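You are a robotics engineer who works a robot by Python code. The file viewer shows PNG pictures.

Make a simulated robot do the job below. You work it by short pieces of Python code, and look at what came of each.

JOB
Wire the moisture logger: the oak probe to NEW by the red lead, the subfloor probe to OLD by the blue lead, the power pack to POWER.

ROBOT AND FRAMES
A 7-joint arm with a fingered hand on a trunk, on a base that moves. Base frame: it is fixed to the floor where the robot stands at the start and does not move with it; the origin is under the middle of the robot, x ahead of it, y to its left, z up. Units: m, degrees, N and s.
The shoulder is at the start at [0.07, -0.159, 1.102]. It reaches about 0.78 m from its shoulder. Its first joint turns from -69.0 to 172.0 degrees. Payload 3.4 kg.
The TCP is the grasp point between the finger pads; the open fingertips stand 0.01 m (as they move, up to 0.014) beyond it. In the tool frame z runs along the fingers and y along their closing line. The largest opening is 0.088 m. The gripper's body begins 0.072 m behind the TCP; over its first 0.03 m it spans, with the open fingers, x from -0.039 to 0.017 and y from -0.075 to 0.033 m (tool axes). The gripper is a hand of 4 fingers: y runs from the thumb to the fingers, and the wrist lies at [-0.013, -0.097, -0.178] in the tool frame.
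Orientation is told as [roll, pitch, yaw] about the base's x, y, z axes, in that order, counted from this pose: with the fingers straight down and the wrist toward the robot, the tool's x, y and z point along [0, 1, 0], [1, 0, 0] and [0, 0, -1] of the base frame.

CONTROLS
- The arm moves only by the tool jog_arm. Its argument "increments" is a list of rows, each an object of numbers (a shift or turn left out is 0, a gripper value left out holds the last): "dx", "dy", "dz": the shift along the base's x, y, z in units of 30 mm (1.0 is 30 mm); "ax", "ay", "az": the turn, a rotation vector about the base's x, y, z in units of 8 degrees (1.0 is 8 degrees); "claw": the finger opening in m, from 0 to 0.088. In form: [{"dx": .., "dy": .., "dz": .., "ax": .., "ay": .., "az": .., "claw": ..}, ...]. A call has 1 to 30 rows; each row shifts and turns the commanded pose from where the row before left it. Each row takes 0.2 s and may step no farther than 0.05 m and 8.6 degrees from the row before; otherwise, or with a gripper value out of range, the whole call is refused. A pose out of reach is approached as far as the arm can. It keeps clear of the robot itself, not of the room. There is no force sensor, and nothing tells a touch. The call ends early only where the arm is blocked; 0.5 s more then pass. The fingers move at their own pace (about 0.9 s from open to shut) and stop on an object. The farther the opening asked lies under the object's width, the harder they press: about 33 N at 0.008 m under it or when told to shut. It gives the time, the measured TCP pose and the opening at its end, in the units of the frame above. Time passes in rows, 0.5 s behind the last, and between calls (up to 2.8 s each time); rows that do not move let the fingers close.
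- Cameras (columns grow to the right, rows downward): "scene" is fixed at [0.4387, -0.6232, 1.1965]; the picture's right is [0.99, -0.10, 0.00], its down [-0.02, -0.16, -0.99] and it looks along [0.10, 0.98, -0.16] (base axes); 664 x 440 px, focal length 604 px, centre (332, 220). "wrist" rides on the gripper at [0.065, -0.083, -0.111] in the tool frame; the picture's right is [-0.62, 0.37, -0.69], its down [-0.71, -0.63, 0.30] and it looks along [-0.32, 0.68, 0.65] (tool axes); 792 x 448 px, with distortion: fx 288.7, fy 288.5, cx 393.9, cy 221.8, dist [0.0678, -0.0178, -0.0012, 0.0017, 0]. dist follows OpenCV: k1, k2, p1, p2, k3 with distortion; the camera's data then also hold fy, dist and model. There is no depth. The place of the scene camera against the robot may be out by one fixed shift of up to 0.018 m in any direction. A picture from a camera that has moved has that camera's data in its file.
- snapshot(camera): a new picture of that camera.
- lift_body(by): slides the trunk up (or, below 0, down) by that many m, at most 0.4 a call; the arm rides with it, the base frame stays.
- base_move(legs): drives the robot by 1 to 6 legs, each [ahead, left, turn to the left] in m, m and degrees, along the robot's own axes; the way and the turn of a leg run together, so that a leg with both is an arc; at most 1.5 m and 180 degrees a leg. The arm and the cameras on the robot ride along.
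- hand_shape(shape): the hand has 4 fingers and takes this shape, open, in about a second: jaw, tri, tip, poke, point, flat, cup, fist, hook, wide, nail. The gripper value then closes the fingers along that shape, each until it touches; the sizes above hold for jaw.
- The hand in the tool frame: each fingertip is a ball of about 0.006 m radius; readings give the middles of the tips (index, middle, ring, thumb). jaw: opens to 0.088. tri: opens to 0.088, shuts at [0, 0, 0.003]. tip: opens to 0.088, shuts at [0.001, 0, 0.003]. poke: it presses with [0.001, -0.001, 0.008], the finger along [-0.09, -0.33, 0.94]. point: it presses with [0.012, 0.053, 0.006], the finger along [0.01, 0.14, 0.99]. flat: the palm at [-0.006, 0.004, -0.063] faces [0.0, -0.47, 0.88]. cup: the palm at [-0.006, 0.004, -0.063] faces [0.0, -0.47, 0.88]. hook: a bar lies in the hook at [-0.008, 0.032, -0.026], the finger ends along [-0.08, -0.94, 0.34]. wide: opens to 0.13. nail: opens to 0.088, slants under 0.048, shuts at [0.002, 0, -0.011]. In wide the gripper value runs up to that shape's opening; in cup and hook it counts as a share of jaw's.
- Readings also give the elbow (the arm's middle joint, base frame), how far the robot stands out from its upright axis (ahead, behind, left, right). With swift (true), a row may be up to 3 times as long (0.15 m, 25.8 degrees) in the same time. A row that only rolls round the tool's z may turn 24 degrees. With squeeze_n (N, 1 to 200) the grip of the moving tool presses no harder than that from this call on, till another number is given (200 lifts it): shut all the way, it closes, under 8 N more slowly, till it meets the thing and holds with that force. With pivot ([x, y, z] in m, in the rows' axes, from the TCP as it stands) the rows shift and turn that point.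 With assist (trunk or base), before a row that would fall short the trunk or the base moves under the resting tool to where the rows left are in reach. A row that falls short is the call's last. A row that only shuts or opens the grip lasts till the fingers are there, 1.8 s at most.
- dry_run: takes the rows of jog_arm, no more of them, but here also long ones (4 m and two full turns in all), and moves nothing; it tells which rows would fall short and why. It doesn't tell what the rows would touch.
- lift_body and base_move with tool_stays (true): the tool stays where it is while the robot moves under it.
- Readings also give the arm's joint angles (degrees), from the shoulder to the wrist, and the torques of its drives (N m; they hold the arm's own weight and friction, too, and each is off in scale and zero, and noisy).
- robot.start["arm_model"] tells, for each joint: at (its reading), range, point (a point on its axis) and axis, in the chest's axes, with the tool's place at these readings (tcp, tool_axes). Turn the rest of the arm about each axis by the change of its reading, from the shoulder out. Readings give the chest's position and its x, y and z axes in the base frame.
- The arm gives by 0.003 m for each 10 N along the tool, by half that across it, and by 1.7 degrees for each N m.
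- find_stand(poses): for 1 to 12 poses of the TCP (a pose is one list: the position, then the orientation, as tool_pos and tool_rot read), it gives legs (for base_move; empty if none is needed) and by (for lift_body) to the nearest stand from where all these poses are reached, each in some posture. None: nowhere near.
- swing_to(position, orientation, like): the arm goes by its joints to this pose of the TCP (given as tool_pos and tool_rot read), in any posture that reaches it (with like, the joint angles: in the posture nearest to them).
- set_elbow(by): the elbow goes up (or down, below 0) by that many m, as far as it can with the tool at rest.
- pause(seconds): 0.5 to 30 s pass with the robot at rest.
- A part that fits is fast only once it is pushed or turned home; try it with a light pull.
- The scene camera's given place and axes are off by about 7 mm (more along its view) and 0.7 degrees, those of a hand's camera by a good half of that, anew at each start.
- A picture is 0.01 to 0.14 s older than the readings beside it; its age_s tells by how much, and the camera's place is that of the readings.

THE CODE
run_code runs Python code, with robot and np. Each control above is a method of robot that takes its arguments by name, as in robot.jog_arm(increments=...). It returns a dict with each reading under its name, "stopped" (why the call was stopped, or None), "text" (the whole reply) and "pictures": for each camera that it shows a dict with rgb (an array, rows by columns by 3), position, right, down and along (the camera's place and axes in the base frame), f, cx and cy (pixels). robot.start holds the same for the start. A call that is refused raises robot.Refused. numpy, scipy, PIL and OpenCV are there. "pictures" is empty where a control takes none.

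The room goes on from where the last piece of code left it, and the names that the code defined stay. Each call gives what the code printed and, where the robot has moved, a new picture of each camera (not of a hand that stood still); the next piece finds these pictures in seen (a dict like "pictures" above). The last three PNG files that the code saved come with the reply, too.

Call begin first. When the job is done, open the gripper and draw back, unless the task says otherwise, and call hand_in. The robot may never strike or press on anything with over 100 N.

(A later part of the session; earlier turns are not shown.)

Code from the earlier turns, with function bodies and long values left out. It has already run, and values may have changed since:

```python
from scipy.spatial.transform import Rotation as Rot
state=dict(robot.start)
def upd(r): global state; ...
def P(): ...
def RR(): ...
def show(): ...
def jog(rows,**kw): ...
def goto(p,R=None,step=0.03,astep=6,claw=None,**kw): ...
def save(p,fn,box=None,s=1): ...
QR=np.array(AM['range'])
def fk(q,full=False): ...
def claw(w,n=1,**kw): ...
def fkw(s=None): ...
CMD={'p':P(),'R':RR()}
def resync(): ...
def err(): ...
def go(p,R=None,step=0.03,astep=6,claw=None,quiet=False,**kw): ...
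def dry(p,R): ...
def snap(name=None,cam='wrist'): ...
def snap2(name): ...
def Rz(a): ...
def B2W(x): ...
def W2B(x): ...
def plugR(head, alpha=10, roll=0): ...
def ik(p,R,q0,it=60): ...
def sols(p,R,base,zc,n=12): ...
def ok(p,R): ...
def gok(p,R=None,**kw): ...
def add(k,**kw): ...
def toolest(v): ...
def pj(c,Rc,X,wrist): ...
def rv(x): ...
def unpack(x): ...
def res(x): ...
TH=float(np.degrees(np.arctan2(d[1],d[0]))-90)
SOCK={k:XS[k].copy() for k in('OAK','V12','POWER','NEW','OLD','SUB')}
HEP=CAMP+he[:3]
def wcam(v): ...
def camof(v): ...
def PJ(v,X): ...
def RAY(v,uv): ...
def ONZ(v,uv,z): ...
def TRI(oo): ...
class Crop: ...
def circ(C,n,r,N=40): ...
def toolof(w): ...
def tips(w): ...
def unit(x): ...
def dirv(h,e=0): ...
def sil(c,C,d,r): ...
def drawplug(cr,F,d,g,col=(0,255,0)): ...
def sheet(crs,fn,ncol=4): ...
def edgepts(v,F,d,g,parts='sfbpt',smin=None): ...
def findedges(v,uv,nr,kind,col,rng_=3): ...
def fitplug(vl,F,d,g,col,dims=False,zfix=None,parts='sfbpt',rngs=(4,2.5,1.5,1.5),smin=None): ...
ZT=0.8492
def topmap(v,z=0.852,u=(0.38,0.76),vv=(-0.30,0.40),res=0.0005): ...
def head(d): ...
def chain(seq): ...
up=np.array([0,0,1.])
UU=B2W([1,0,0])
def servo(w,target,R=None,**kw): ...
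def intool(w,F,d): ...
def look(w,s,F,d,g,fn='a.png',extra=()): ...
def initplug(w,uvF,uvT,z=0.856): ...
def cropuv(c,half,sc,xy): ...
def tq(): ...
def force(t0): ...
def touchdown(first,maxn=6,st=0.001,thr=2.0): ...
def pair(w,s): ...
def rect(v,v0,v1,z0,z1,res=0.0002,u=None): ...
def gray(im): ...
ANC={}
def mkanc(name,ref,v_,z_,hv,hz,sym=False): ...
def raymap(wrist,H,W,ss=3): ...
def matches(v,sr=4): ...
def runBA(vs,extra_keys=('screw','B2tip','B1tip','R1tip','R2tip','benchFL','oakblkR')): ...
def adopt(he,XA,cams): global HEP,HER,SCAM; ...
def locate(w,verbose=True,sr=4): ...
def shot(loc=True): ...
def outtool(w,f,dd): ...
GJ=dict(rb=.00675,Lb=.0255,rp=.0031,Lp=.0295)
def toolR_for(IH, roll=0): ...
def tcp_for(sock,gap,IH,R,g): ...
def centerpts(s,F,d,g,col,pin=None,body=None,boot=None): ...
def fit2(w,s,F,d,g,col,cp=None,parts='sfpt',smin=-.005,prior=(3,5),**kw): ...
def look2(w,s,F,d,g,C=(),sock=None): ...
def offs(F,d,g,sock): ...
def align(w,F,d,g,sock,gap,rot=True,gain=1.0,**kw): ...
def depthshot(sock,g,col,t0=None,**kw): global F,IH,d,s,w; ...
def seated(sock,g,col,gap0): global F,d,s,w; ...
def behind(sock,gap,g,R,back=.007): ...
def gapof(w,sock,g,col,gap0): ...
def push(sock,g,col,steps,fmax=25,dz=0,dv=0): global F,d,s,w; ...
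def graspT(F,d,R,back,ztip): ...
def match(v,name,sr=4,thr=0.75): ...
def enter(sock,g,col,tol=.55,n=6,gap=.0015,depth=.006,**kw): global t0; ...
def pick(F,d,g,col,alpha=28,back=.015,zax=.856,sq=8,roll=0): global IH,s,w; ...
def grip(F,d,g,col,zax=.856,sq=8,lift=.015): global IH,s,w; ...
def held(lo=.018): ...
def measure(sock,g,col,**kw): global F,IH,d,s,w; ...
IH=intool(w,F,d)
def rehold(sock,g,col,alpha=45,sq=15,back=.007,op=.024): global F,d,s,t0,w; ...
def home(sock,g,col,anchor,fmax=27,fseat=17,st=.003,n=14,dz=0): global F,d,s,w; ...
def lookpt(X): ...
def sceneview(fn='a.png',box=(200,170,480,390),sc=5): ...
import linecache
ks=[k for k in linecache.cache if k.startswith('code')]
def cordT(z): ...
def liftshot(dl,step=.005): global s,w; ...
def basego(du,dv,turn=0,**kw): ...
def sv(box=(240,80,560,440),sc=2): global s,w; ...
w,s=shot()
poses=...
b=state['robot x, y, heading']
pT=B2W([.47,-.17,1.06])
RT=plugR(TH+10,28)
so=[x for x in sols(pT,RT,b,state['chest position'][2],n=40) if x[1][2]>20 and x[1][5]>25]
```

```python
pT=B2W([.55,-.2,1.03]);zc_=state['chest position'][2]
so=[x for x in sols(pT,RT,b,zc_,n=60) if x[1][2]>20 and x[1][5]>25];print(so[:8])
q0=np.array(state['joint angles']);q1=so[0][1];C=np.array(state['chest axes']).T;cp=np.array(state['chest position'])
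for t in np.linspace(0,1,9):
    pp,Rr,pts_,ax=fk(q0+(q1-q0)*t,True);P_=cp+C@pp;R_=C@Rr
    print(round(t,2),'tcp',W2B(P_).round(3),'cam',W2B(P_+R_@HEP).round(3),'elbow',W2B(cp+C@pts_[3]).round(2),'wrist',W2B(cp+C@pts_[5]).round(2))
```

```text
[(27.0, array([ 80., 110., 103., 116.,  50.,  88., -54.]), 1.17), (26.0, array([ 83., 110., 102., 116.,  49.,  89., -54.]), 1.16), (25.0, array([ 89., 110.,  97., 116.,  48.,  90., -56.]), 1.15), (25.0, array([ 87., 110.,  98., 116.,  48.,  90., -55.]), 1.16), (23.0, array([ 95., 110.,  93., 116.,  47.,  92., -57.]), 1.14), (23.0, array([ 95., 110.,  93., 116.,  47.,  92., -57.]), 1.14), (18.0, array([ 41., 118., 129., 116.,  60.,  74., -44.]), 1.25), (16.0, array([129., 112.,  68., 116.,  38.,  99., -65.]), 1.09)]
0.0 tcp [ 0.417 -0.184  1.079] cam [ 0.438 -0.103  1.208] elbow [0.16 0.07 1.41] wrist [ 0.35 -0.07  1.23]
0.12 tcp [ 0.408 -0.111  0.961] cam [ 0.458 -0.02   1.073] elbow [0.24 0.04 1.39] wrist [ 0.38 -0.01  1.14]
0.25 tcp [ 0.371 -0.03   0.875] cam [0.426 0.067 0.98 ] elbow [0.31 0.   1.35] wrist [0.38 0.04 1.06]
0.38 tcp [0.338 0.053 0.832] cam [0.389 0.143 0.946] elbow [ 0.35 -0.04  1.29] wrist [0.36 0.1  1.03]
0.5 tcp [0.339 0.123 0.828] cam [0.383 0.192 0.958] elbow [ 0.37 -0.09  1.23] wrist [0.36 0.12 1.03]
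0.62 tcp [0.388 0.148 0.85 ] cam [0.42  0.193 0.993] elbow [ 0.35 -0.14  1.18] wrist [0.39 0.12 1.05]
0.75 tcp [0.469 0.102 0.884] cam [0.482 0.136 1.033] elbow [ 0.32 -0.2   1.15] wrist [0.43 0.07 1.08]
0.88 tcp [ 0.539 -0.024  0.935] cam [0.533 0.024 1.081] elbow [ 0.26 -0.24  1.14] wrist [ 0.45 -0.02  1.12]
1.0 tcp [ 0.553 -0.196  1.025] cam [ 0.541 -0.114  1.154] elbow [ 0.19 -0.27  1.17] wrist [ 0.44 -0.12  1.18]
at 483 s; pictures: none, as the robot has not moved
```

```python
gok(pT,RT,step=.02,astep=5);show()
def selfmotion(q0,sign,n=200,h=1.5):
    p0,R0=fk(q0,True)[:2];q=np.array(q0,float);out=[q.copy()];prev=None
    for i in range(n):
        pp,Rr,pts_,ax=fk(q,True);J=np.vstack([np.cross(ax,pp-pts_).T,ax.T]);nv=np.linalg.svd(J)[2][-1]
        nv*=np.sign(nv[2]*sign) if prev is None else np.sign(nv@prev);prev=nv;q=q+h*nv
        for k in range(2):
            pp,Rr,pts_,ax=fk(q,True);J=np.vstack([np.cross(ax,pp-pts_).T,ax.T]);e=np.r_[p0-pp,Rot.from_matrix(R0@Rr.T).as_rotvec()];q=q+np.degrees(np.linalg.pinv(J)@e)
        out.append(q.copy())
    return np.array(out)
SM=selfmotion(state['joint angles'],+1,260)
C=np.array(state['chest axes']).T;cp=np.array(state['chest position'])
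for q in SM[::15]: print(q.round(0),'margin',np.min(np.minimum(q-QR[:,0],QR[:,1]-q)).round(0),W2B(cp+C@fk(q,True)[2][3]).round(2))
```

```text
read-cmd mm [ 0.8 -2.3 -0.1] deg [-0.1 -0.2  0.1] | fk-cmd [ 0.6 -0.2  1.6] [-0.1 -0.3  0.1] grip 0.0238
t 485.9 pos [0.5859, -0.0164, 1.0299] rot [28.1, -0.2, -61.3] grip 0.0238 q [146.5, 5.2, -56.9, 116.7, 114.3, -0.9, -37.6] base [-0.0607, 0.0796, 49.5] chest [-0.057, 0.0805, 1.1477] elbow [0.2505, 0.1223, 1.3685]
[146.   5. -57. 117. 114.  -1. -38.] margin 24.0 [0.28 0.04 1.37]
[147.   5. -57. 117. 130.  -1. -54.] margin 23.0 [0.28 0.04 1.37]
[147.   6. -57. 117. 146.  -0. -70.] margin 18.0 [0.28 0.04 1.37]
[147.   6. -57. 117. 162.  -0. -86.] margin 2.0 [0.28 0.04 1.37]
[ 147.    6.  -56.  117.  178.   -0. -101.] margin -14.0 [0.28 0.04 1.37]
[ 147.    6.  -56.  117.  194.   -0. -117.] margin -30.0 [0.28 0.03 1.37]
[ 147.    6.  -56.  117.  209.   -0. -133.] margin -45.0 [0.28 0.03 1.37]
[ 148.    6.  -56.  117.  225.   -0. -149.] margin -61.0 [0.28 0.03 1.37]
[ 148.    6.  -56.  117.  241.   -1. -165.] margin -77.0 [0.28 0.03 1.37]
[ 149.    7.  -56.  117.  257.   -2. -182.] margin -93.0 [0.28 0.03 1.37]
[ 156.   12.  -52.  117.  265.  -10. -195.] margin -101.0 [ 0.26 -0.01  1.39]
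[ 167.   21.  -47.  117.  261.  -24. -201.] margin -97.0 [ 0.24 -0.07  1.39]
[ 179.   32.  -43.  117.  256.  -38. -207.] margin -92.0 [ 0.22 -0.13  1.37]
[ 191.   43.  -42.  117.  251.  -51. -212.] margin -87.0 [ 0.2  -0.19  1.34]
[ 205.   52.  -45.  117.  245.  -64. -218.] margin -81.0 [ 0.19 -0.23  1.3 ]
[ 221.   60.  -51.  117.  240.  -73. -223.] margin -76.0 [ 0.19 -0.26  1.25]
[ 238.   65.  -61.  117.  235.  -81. -228.] margin -71.0 [ 0.19 -0.27  1.21]
[ 255.   68.  -73.  117.  231.  -87. -232.] margin -85.0 [ 0.19 -0.27  1.18]
at 486 s; pictures: scene, wrist
```

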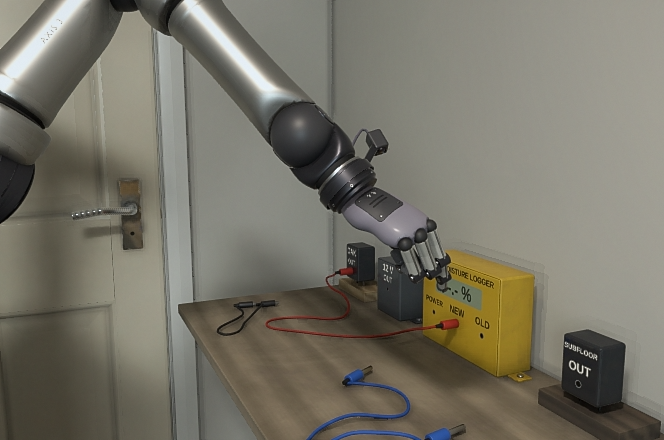

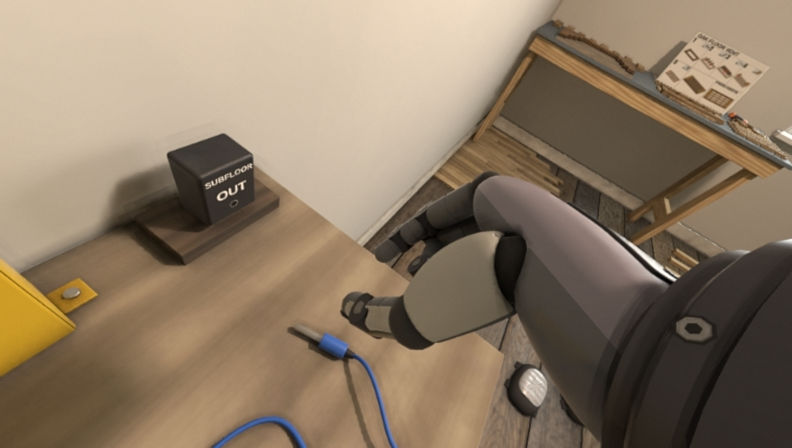

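```python
def pathinfo(q0,q1):
    o=[]
    for t in np.linspace(0,1,15):
        pp,Rr,pts_,ax=fk(q0+(q1-q0)*t,True);P_=cp+C@pp;o.append(np.r_[W2B(P_),W2B(P_+C@Rr@HEP),W2B(cp+C@pts_[3])])
    o=np.array(o);a,b_=o[0,:3],o[-1,:3];dd=b_-a;t=np.clip((o[:,:3]-a)@dd/(dd@dd+1e-9),0,1);dev=np.linalg.norm(o[:,:3]-a-t[:,None]*dd,axis=1).max()
    return dict(dev=round(dev,3),zmin=o[:,2].min().round(3),sink=round(min(a[2],b_[2])-o[:,2].min(),3),umax=max(o[:,0].max(),o[:,3].max()).round(3),ez=o[:,8].min().round(2))
q0=np.array(state['joint angles']);res=[]
for u_,v_,z_ in[(.55,-.2,1.03),(.58,0,1.0),(.58,.1,1.0),(.6,.1,.98),(.58,0,1.05),(.58,.2,1.02),(.6,-.05,1.0)]:
    for x in sols(B2W([u_,v_,z_]),plugR(TH+10,28),b,zc_,n=20):
        if x[1][2]>10 and x[1][5]>25 and x[0]>12: res.append(((u_,v_,z_),x[1],pathinfo(q0,x[1])))
for r in sorted(res,key=lambda r:r[2]['sink'])[:14]: print(r)
```

```text
((0.58, 0.2, 1.02), array([135.,   3.,  13.,  85., 116.,  68., -17.]), {'dev': np.float64(0.061), 'zmin': np.float64(0.999), 'sink': np.float64(0.017), 'umax': np.float64(0.626), 'ez': np.float64(1.33)})
((0.58, 0.2, 1.02), array([136.,   2.,  12.,  85., 117.,  67., -17.]), {'dev': np.float64(0.062), 'zmin': np.float64(1.006), 'sink': np.float64(0.018), 'umax': np.float64(0.628), 'ez': np.float64(1.33)})
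((0.58, 0.2, 1.02), array([131.,  15.,  28.,  85., 101.,  80., -13.]), {'dev': np.float64(0.076), 'zmin': np.float64(0.964), 'sink': np.float64(0.058), 'umax': np.float64(0.611), 'ez': np.float64(1.31)})
((0.6, 0.1, 0.98), array([131.,  34.,  25.,  97.,  84.,  77., -10.]), {'dev': np.float64(0.085), 'zmin': np.float64(0.911), 'sink': np.float64(0.062), 'umax': np.float64(0.6), 'ez': np.float64(1.28)})
((0.6, 0.1, 0.98), array([131.,  34.,  26.,  97.,  83.,  78., -10.]), {'dev': np.float64(0.088), 'zmin': np.float64(0.912), 'sink': np.float64(0.066), 'umax': np.float64(0.601), 'ez': np.float64(1.29)})
((0.58, 0.2, 1.02), array([130.,  17.,  31.,  85.,  98.,  82., -12.]), {'dev': np.float64(0.081), 'zmin': np.float64(0.958), 'sink': np.float64(0.067), 'umax': np.float64(0.609), 'ez': np.float64(1.3)})
((0.58, 0.2, 1.02), array([128.,  19.,  34.,  85.,  96.,  84., -12.]), {'dev': np.float64(0.085), 'zmin': np.float64(0.947), 'sink': np.float64(0.07), 'umax': np.float64(0.604), 'ez': np.float64(1.3)})
((0.58, 0, 1.0), array([149.,  53.,  14., 111.,  72.,  81., -15.]), {'dev': np.float64(0.108), 'zmin': np.float64(0.91), 'sink': np.float64(0.086), 'umax': np.float64(0.583), 'ez': np.float64(1.28)})
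((0.58, 0.2, 1.02), array([122.,  26.,  45.,  85.,  86.,  93., -12.]), {'dev': np.float64(0.105), 'zmin': np.float64(0.92), 'sink': np.float64(0.097), 'umax': np.float64(0.591), 'ez': np.float64(1.27)})
((0.58, 0, 1.05), array([156.,  54.,  17., 110.,  75.,  87., -22.]), {'dev': np.float64(0.118), 'zmin': np.float64(0.931), 'sink': np.float64(0.101), 'umax': np.float64(0.585), 'ez': np.float64(1.29)})
((0.58, 0, 1.0), array([143.,  62.,  26., 111.,  65.,  90., -19.]), {'dev': np.float64(0.137), 'zmin': np.float64(0.886), 'sink': np.float64(0.115), 'umax': np.float64(0.585), 'ez': np.float64(1.25)})
((0.58, 0.1, 1.0), array([125.,  47.,  44., 102.,  73.,  94., -12.]), {'dev': np.float64(0.137), 'zmin': np.float64(0.877), 'sink': np.float64(0.12), 'umax': np.float64(0.582), 'ez': np.float64(1.25)})
((0.6, -0.05, 1.0), array([145.,  73.,  27., 108.,  57.,  91., -30.]), {'dev': np.float64(0.146), 'zmin': np.float64(0.878), 'sink': np.float64(0.122), 'umax': np.float64(0.604), 'ez': np.float64(1.21)})
((0.58, 0.2, 1.02), array([114.,  31.,  58.,  85.,  76., 101., -13.]), {'dev': np.float64(0.129), 'zmin': np.float64(0.893), 'sink': np.float64(0.123), 'umax': np.float64(0.584), 'ez': np.float64(1.24)})
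at 486 s; pictures: none, as the robot has not moved
```

```python
gok(B2W([.58,.12,1.0]),plugR(TH+0,25),step=.025,astep=5);show()
upd(robot.set_elbow(by=-.08));show()
upd(robot.set_elbow(by=-.08));show();err()
```

```text
read-cmd mm [-1.2  0.3  0.1] deg [ 0.2 -0.   0.2] | fk-cmd [-2.4 -1.3  0.6] [-0.  -0.2  0.2] grip 0.0238
t 489.8 pos [0.5102, 0.299, 1.0001] rot [25.1, 0.2, -71.2] grip 0.0238 q [137.6, -7.1, -7.6, 91.7, 137.9, 55.2, -24.2] base [-0.0607, 0.0796, 49.5] chest [-0.0586, 0.0793, 1.1474] elbow [0.2193, 0.2099, 1.3361]
t 491.6 pos [0.5097, 0.2975, 1.0009] rot [25.0, -0.1, -71.3] grip 0.0238 q [121.7, 38.2, 45.9, 91.4, 83.4, 98.5, -8.2] base [-0.0607, 0.0796, 49.5] chest [-0.0583, 0.0791, 1.1471] elbow [0.3625, 0.0889, 1.2529]
t 492.9 pos [0.5099, 0.2973, 1.001] rot [24.9, -0.1, -71.2] grip 0.0238 q [102.4, 46.6, 75.2, 91.4, 65.9, 114.3, -13.0] base [-0.0607, 0.0796, 49.5] chest [-0.0581, 0.0804, 1.1456] elbow [0.3807, 0.0697, 1.1831]
  read-cmd mm [-1.5 -1.4  1. ] deg [-0.1  0.1  0.2] | fk-cmd [-1.8  0.   2.6] [-0.2  0.   0.2] grip 0.0238
at 493 s; pictures: scene, wrist
```

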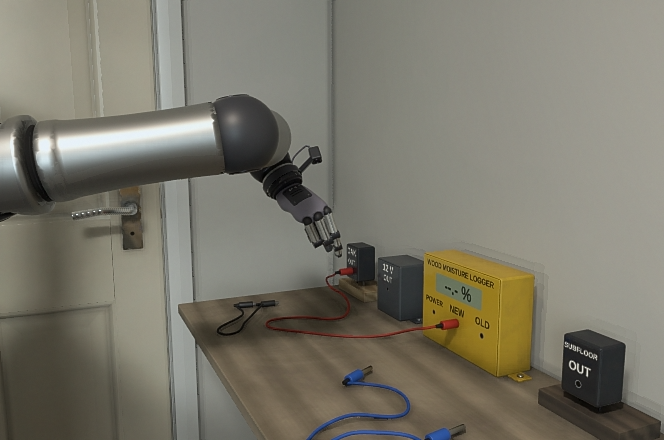

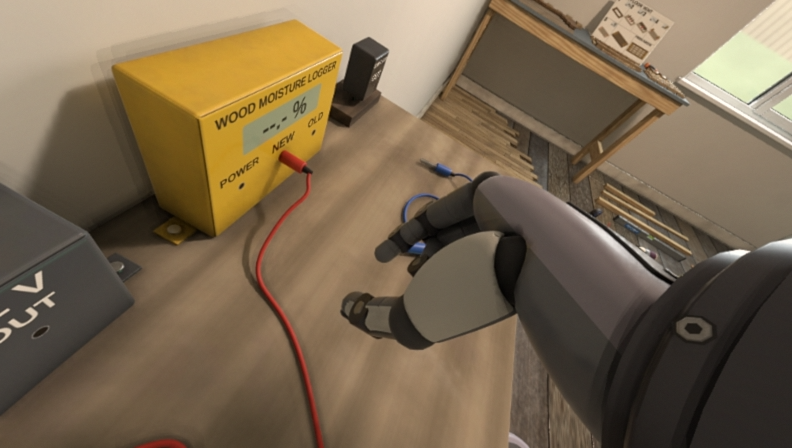

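```python
gok(B2W([.60,-.1,.96]),plugR(TH,28),step=.025,astep=5);show()
gok(B2W([.655,-.249,.905]),plugR(TH,28),step=.02,astep=5);show()
w,s=shot();print({k:(np.round(m[0]-PJ(s,ANC[k]['X'])[0],2),round(m[1],2)) for k,m in matches(s,3).items()})
print({k:(np.round(m[0]-PJ(w,ANC[k]['X'])[0],2),round(m[1],2)) for k,m in matches(w,3).items()})
a=Crop(w,PJ(w,SOCK['SUB'])[0],(60,45),7,1.5).line(circ(SOCK['SUB'],UU,.0035),(0,255,255),True);b_=Crop(s,PJ(s,SOCK['SUB'])[0],(40,31),10,1.5).line(circ(SOCK['SUB'],UU,.0035),(0,255,255),True)
sheet([a,b_],'a.png')
```

```text
read-cmd mm [-0.4 -1.2  2.1] deg [ 0.1 -0.1  0.3] | fk-cmd [-3.4 -1.   3.4] [ 0.1 -0.   0.3] grip 0.0238
t 495.3 pos [0.6002, 0.0954, 0.9621] rot [28.1, 0.1, -71.1] grip 0.0238 q [116.0, 83.7, 56.4, 105.3, 48.2, 97.6, -28.8] base [-0.0607, 0.0796, 49.5] chest [-0.0591, 0.0786, 1.1461] elbow [0.3525, -0.1026, 1.1566]
  read-cmd mm [-0.8 -2.5  0.9] deg [ 0.1 -0.1  0.3] | fk-cmd [-2.5 -2.2  2.1] [0.1 0.  0.3] grip 0.0238
t 497.6 pos [0.6994, -0.0296, 0.9059] rot [28.1, 0.1, -71.1] grip 0.0238 q [112.3, 88.0, 50.3, 78.6, 46.7, 70.0, -44.2] base [-0.0607, 0.0796, 49.5] chest [-0.059, 0.0783, 1.1461] elbow [0.3405, -0.1212, 1.1392]
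locate n=2 shift [0.9 0.3 0.1] rms px 0.06 sd [0.23 0.29 0.43]
{'V12': (array([ 0.  , -0.09]), 0.88), 'SUB': (array([-0.03,  0.03]), 0.98), 't12o': (array([ 0.  , -0.12]), 0.91), 'tOAKo': (array([0.04, 0.5 ]), 0.8), 'tSUBo': (array([ 0.  , -0.03]), 0.99)}
{'SUB': (array([-0.06,  0.09]), 0.97), 'tSUBo': (array([ 0.06, -0.03]), 0.99)}
at 498 s; pictures: scene, wrist, a.png
```

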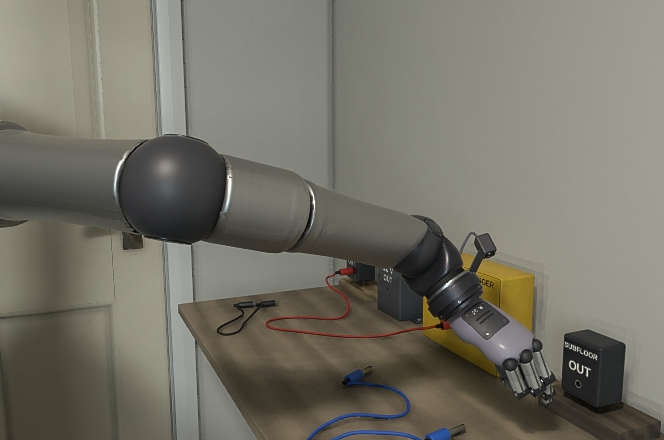

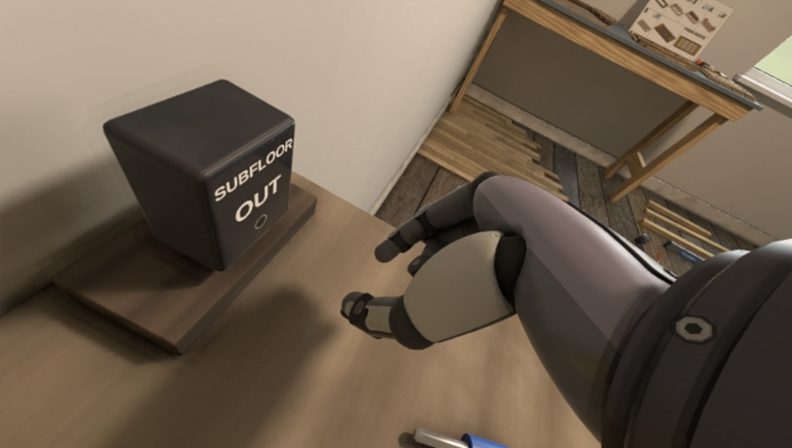

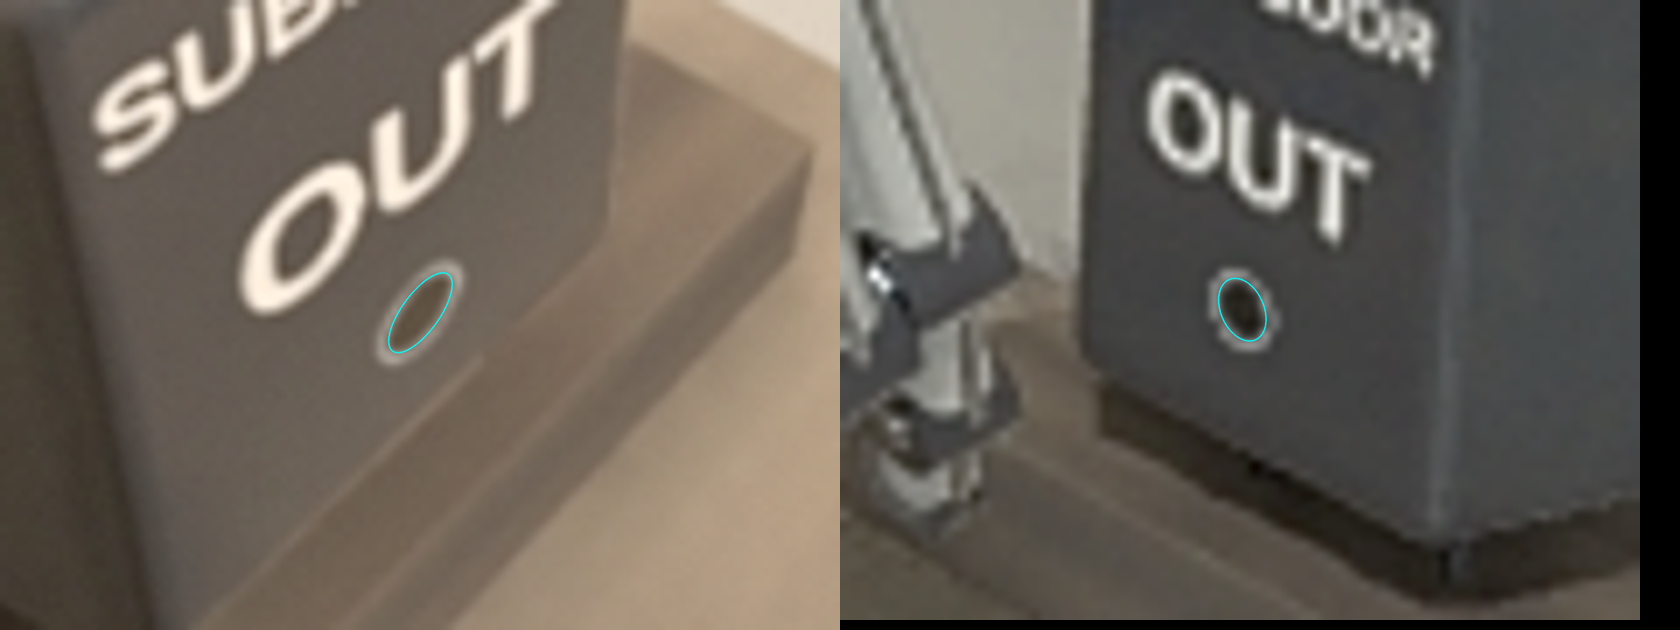

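```python
gok(B2W([.60,-.235,.925]),step=.02)
gok(B2W([.555,-.218,.905]),plugR(TH+10,28),step=.015,astep=5);show()
w,s=shot();g=dict(GJ);col='blue'
F,d=B2W([.565,-.214,.856]),dirv(TH+10)
F,d,_=fitplug([w],F,d,g,col,zfix=.856,rngs=(9,6,4,2,1.5));look(w,s,F,d,g)
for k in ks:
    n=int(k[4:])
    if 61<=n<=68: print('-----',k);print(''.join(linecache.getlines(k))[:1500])
```

```text
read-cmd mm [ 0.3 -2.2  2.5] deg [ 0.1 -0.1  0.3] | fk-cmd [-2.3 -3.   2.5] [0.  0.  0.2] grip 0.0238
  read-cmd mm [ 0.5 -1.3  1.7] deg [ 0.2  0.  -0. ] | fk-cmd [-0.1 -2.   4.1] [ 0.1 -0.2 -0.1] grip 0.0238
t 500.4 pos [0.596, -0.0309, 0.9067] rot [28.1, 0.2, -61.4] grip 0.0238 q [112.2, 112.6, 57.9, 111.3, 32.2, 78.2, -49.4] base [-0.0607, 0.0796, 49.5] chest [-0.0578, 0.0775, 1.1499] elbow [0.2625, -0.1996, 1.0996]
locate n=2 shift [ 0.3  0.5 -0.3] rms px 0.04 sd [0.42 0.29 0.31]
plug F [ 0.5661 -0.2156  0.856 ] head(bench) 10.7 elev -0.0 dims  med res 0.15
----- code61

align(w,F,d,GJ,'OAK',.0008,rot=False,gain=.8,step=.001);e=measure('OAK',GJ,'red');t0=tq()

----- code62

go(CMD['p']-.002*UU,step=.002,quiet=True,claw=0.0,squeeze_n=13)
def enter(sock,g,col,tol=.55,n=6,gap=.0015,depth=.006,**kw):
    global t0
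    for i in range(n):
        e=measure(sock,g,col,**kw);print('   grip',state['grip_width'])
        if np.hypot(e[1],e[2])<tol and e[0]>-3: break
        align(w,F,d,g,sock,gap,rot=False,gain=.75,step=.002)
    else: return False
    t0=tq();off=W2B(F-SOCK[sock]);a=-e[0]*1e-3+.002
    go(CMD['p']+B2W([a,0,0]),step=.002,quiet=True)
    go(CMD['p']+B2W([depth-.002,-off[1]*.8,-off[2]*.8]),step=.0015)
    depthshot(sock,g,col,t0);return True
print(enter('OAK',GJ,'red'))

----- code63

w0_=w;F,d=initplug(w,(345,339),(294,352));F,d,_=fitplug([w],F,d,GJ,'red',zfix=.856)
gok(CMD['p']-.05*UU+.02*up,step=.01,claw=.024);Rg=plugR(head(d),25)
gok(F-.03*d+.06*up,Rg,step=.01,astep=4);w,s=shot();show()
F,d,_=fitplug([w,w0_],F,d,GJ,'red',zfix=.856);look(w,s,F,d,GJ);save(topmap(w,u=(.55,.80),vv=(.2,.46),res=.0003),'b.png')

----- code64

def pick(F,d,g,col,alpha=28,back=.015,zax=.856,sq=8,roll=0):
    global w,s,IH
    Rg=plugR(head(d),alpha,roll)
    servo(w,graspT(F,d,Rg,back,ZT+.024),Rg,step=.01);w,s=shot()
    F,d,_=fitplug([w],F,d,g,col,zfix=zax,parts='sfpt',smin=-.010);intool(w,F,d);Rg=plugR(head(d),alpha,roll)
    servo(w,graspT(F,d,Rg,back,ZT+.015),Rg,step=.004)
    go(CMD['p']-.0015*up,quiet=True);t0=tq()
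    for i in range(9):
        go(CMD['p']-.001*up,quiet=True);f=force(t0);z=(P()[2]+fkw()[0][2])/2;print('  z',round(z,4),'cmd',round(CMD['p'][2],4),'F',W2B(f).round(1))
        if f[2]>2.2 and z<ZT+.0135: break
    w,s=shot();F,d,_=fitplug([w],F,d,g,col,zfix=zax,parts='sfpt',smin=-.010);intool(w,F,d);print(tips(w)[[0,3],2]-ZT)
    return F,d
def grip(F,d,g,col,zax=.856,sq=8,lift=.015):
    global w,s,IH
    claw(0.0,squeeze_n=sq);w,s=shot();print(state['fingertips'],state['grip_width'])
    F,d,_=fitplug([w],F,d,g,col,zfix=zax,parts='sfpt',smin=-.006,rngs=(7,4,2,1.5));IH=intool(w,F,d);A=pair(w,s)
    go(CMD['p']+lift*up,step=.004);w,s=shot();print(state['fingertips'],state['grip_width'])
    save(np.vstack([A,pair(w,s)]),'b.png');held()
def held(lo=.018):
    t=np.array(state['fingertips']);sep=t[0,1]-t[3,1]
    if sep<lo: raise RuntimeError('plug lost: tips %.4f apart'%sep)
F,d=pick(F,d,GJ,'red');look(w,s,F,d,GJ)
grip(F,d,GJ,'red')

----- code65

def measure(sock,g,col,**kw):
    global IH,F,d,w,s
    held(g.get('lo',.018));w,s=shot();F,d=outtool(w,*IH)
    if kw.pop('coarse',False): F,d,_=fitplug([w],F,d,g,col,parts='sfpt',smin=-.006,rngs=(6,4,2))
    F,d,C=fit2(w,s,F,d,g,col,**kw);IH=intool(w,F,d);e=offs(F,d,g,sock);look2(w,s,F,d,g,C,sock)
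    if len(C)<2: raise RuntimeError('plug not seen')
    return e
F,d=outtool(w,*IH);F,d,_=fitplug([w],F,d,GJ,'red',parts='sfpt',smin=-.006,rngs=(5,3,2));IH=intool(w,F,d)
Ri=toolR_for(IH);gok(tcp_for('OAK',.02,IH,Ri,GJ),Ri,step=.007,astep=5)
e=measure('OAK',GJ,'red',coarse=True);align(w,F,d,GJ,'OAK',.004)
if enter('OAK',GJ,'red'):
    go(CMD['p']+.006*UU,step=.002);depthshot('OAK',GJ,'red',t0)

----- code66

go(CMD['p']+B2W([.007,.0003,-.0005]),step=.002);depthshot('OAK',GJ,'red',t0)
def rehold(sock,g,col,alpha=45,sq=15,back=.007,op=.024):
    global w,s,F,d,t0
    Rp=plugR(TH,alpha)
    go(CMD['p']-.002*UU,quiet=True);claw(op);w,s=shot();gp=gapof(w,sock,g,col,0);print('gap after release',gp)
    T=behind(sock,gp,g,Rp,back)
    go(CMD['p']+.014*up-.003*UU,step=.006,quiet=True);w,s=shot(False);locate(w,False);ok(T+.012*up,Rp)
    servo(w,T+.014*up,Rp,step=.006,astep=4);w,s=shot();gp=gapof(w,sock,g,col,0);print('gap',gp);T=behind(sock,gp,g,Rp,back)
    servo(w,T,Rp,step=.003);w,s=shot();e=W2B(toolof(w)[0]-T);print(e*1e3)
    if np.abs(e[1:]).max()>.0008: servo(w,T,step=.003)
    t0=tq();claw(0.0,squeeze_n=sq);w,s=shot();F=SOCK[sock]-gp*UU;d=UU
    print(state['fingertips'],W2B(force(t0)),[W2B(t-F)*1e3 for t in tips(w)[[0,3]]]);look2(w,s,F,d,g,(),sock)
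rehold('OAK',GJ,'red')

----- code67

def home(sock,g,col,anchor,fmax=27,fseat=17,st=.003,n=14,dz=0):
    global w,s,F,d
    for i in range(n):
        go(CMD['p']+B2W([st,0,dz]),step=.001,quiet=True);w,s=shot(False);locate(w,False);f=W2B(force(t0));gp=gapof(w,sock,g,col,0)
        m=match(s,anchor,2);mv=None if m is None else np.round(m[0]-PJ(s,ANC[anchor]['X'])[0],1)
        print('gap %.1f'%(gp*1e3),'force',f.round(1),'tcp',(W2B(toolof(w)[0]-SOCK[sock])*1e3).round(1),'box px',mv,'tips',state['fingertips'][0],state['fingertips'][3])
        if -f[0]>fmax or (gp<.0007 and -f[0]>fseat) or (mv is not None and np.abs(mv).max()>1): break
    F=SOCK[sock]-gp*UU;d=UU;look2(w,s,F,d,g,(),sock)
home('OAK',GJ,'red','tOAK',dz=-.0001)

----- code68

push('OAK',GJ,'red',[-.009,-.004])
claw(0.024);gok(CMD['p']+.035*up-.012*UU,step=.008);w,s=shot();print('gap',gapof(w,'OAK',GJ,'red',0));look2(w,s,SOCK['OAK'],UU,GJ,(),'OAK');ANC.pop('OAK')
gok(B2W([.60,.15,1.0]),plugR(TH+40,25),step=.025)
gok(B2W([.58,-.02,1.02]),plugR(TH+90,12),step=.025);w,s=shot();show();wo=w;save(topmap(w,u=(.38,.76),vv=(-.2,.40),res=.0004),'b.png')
at 500 s; pictures: scene, wrist, a.png, raw.png
```

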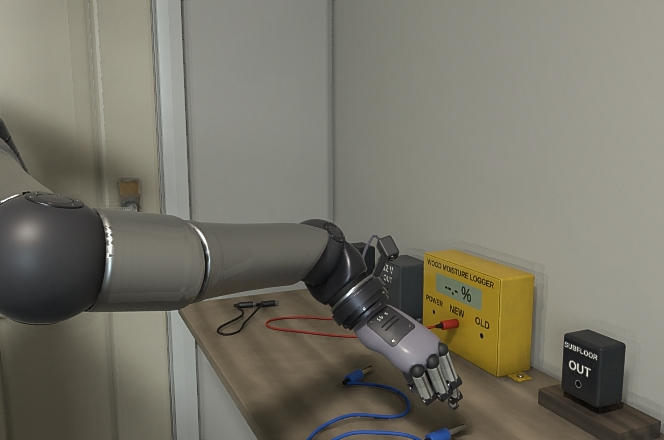

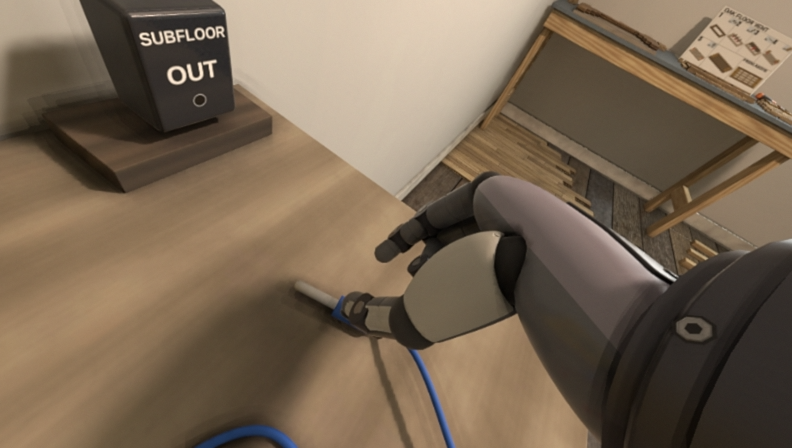

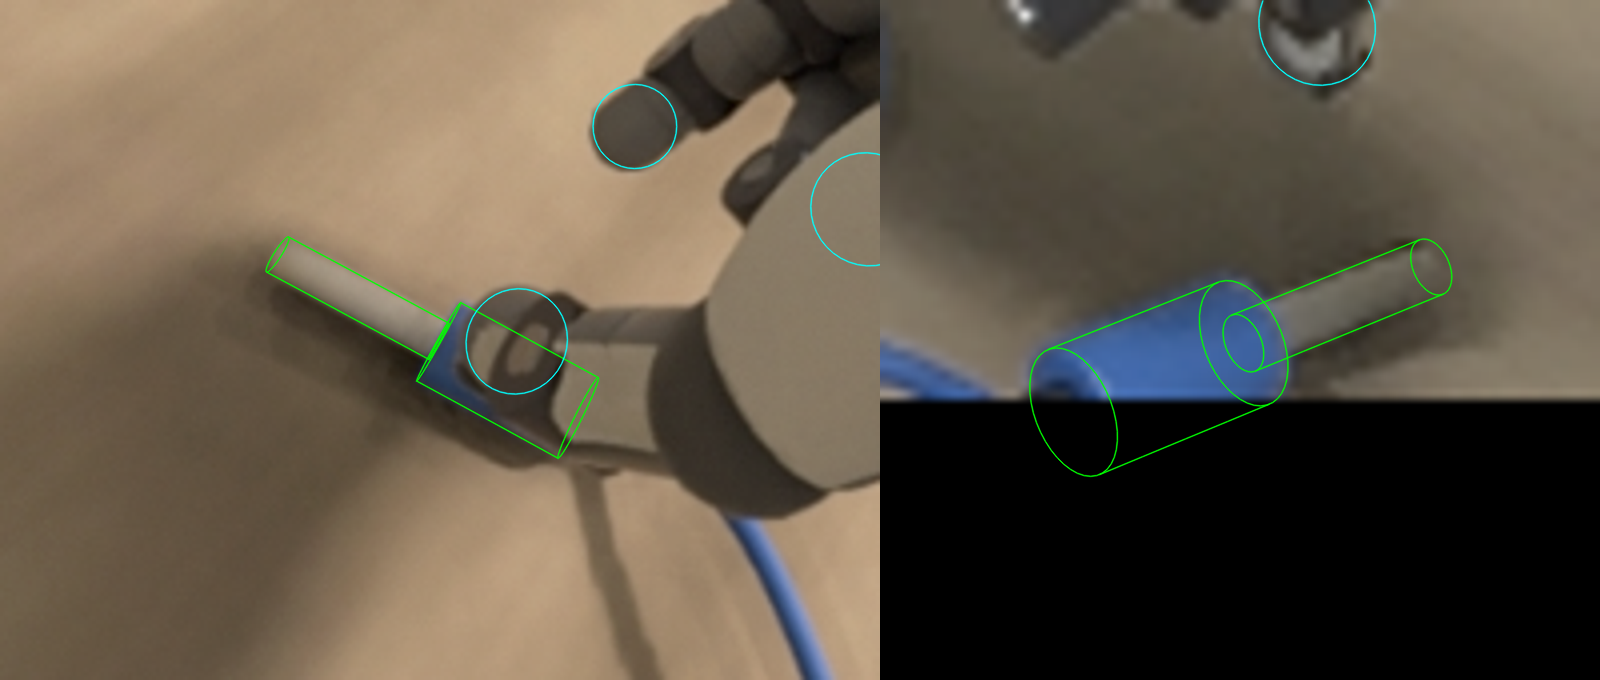

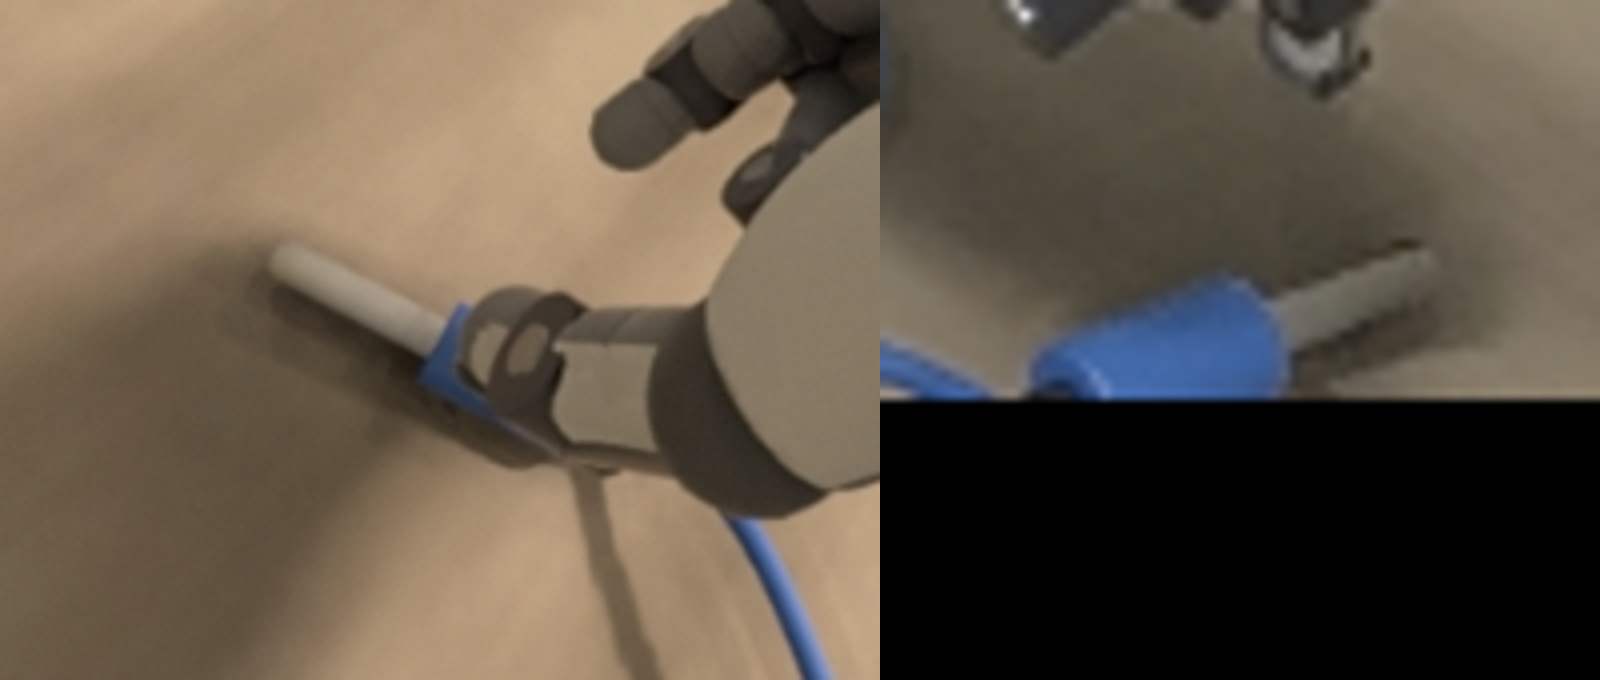

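```python
F,d=pick(F,d,GJ,'blue');look(w,s,F,d,GJ)
grip(F,d,GJ,'blue')
```

```text
read-cmd mm [ 0.2 -0.1  0.6] deg [-0.1 -0.   0.3] | fk-cmd [0.  0.7 3.3] [-0.1 -0.1  0.2] grip 0.0238
locate n=1 shift [ 0.2 -0.2  0.6] rms px 0.01 sd [0.47 0.32 0.3 ]
plug F [ 0.5659 -0.2161  0.856 ] head(bench) 11.9 elev 0.0 dims  med res 0.25
in tool: F [ 4.5 -0.1 24.6] yaw -0.9 alpha 27.8
  read-cmd mm [1.5 0.1 2.6] deg [-0.1  0.   0.1] | fk-cmd [ 0.6 -0.2  2.3] [-0.3  0.1  0.1] grip 0.0238
  z 0.8646 cmd 0.8616 F [ 0.7 -0.3 -0.6]
  z 0.8629 cmd 0.8606 F [ 1.7 -0.2 -1.4]
  z 0.8615 cmd 0.8596 F [-0.   0.   0.8]
  z 0.8615 cmd 0.8586 F [-0.8 -0.3  2.8]
locate: no features
plug F [ 0.5658 -0.215   0.856 ] head(bench) 11.7 elev -0.0 dims  med res 0.26
in tool: F [13.4 -1.7 12.7] yaw 0.1 alpha 27.9
[0.0086 0.01  ]
locate: no features
[[0.0009, 0.0088, 0.0032], [-0.0068, -0.0036, -0.0414], [-0.0204, -0.0056, -0.0471], [-0.0002, -0.0121, 0.0015]] 0.0119
plug F [ 0.5654 -0.2145  0.856 ] head(bench) 12.1 elev -0.0 dims  med res 0.4
in tool: F [13.4 -1.9 12. ] yaw -0.3 alpha 27.9
  read-cmd mm [ 2.4 -0.9  0.4] deg [-0.1  0.2  0.3] | fk-cmd [ 0.6 -0.   0.9] [-0.2  0.   0.2] grip 0.0119
locate n=1 shift [-0.4 -0.3 -0.5] rms px 0.01 sd [0.47 0.31 0.29]
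[[0.001, 0.0104, 0.003], [-0.0076, -0.0013, -0.0459], [-0.0204, -0.005, -0.0523], [-0.0002, -0.0121, 0.0015]] 0.0119
at 509 s; pictures: scene, wrist, a.png, raw.png, b.png
```

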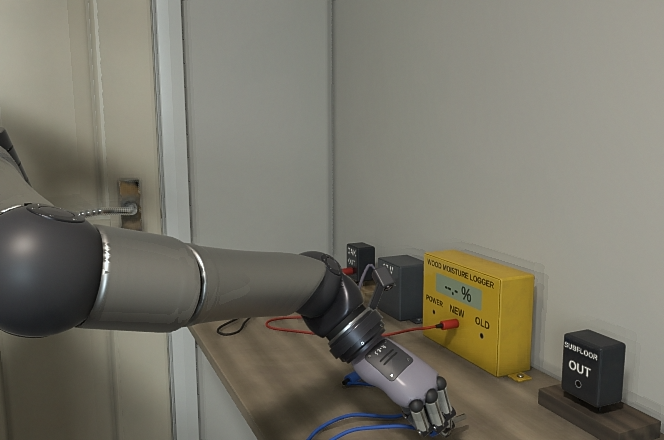

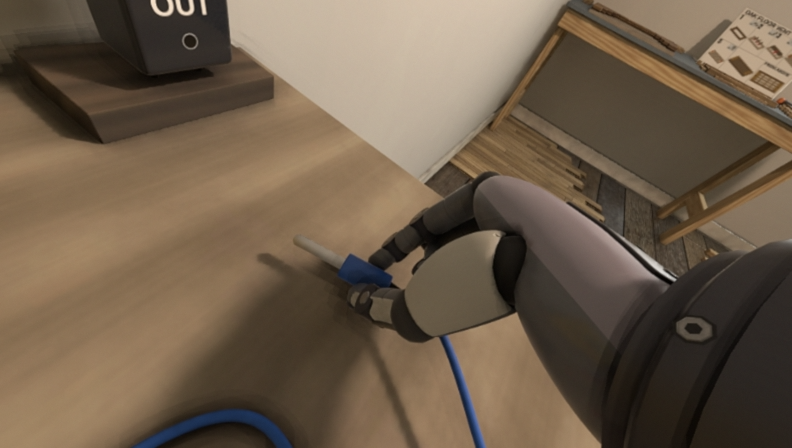

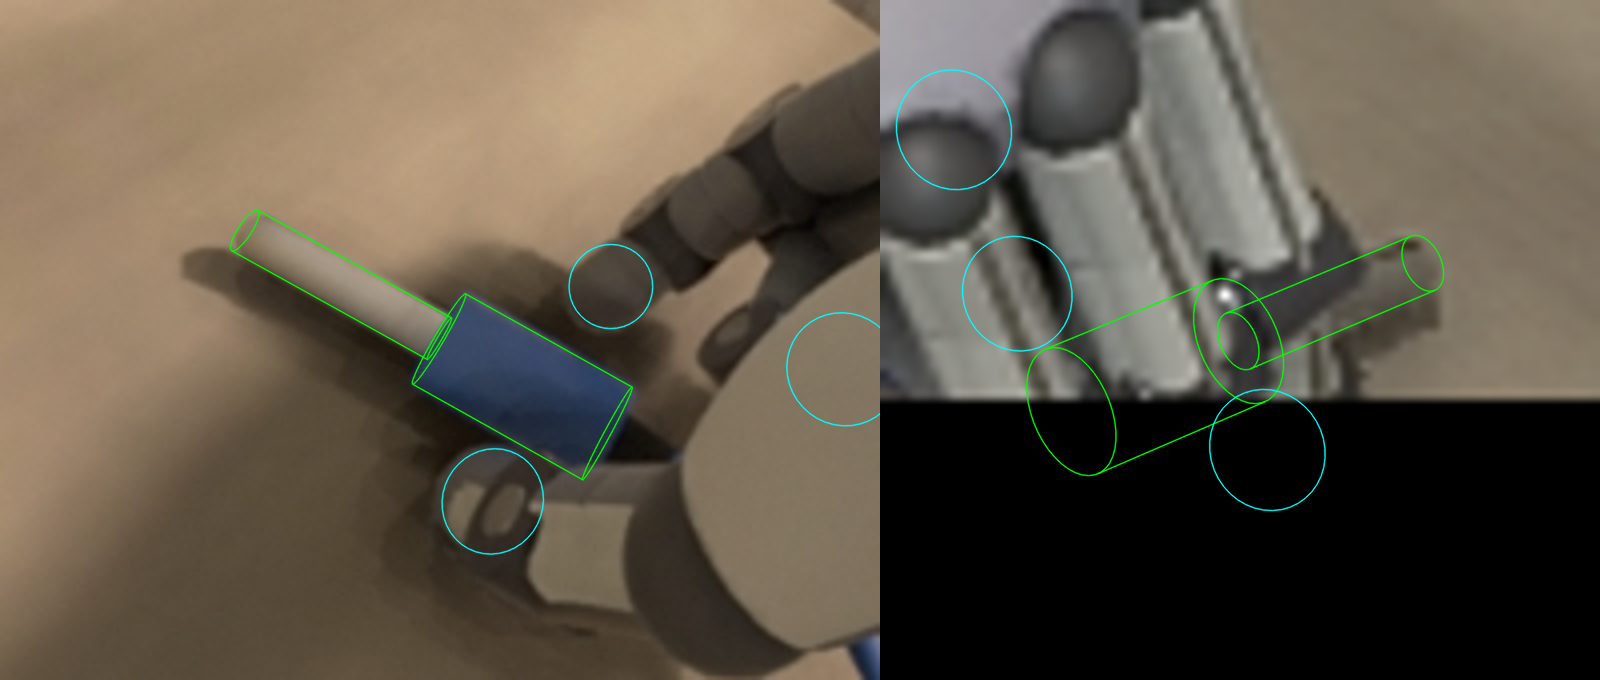

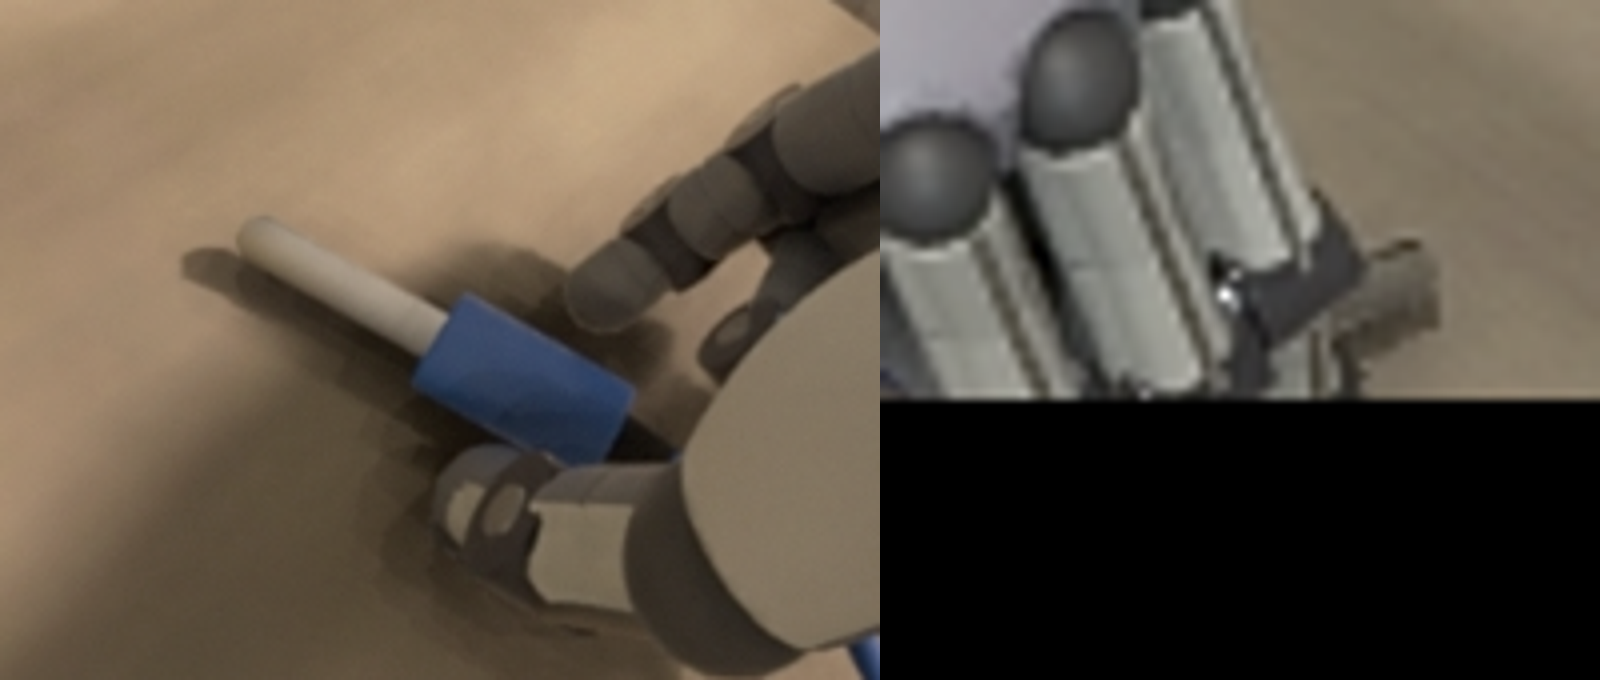

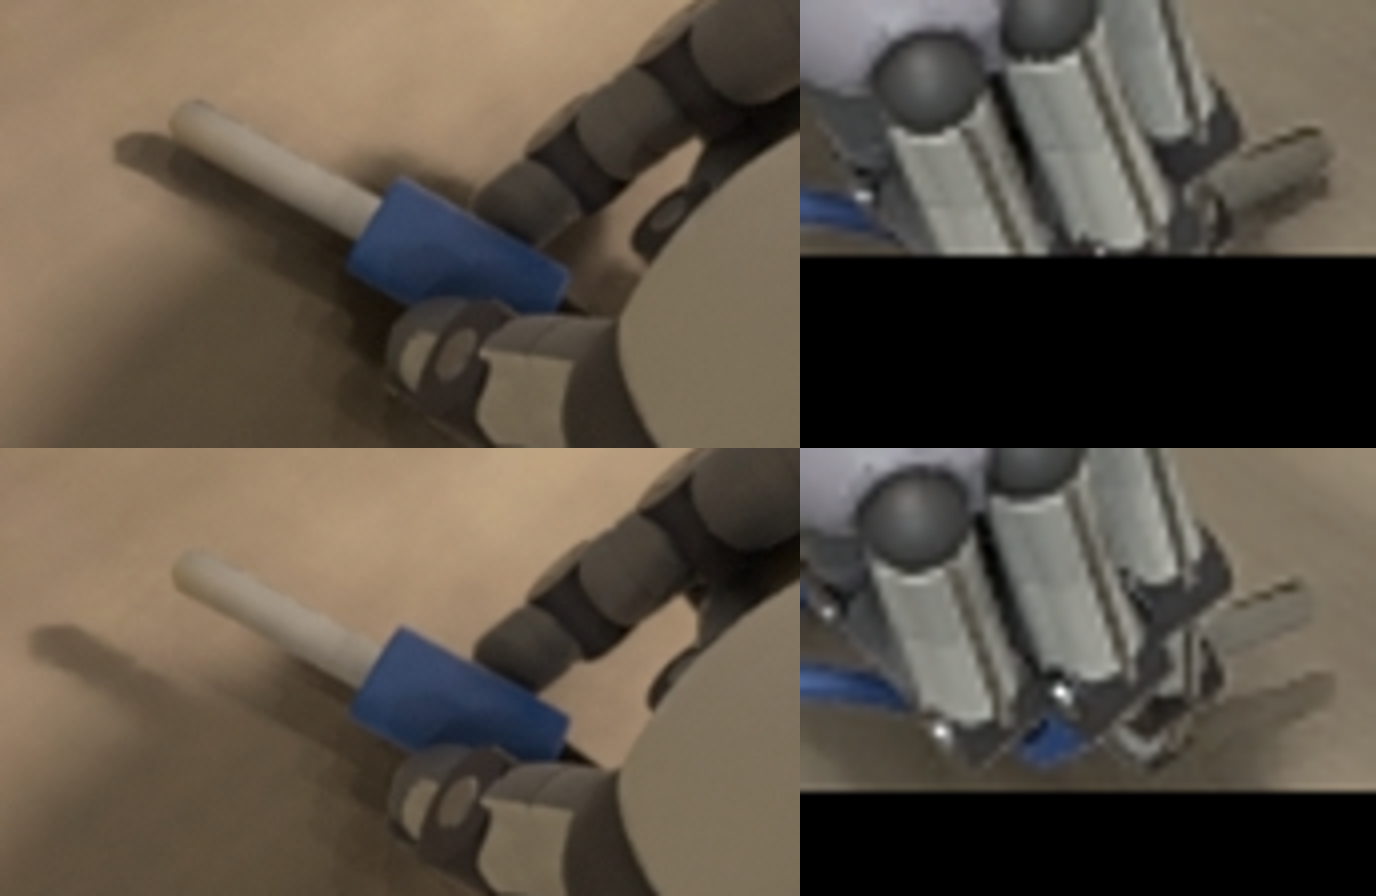

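```python
KW=dict(pin=np.linspace(.55,.88,5)*GJ['Lp'],body=[],boot=[])
F,d=outtool(w,*IH);F,d,_=fitplug([w],F,d,GJ,'blue',parts='sfpt',smin=-.006,rngs=(5,3,2));IH=intool(w,F,d)
Ri=toolR_for(IH);gok(tcp_for('SUB',.02,IH,Ri,GJ),Ri,step=.007,astep=5)
e=measure('SUB',GJ,'blue',coarse=True,**KW);align(w,F,d,GJ,'SUB',.004)
e=measure('SUB',GJ,'blue',**KW);show()
```

```text
Traceback (most recent call last):
  File "code23", line 8, in fitplug
    uv,nr,kind=edgepts(v,*un(x),parts,smin);E.append(findedges(v,uv,nr,kind,col,rg)+(nr,))
               ~~~~~~~^^^^^^^^^^^^^^^^^^^^^
  File "code22", line 21, in edgepts
    pts=np.array(pts);uv=PJ(v,pts)
                         ~~^^^^^^^
  File "code20", line 11, in PJ
    def PJ(v,X): return pj(*camof(v),X,v['cam']=='wrist')
                        ~~^^^^^^^^^^^^^^^^^^^^^^^^^^^^^^^
  File "code19", line 35, in pj
    return np.c_[KW[0,0]*x+KW[0,2],KW[1,1]*y+KW[1,2]]
                 ~~^^^^^
KeyError: (0, 0)
at 509 s; pictures: none, as the robot has not moved
```

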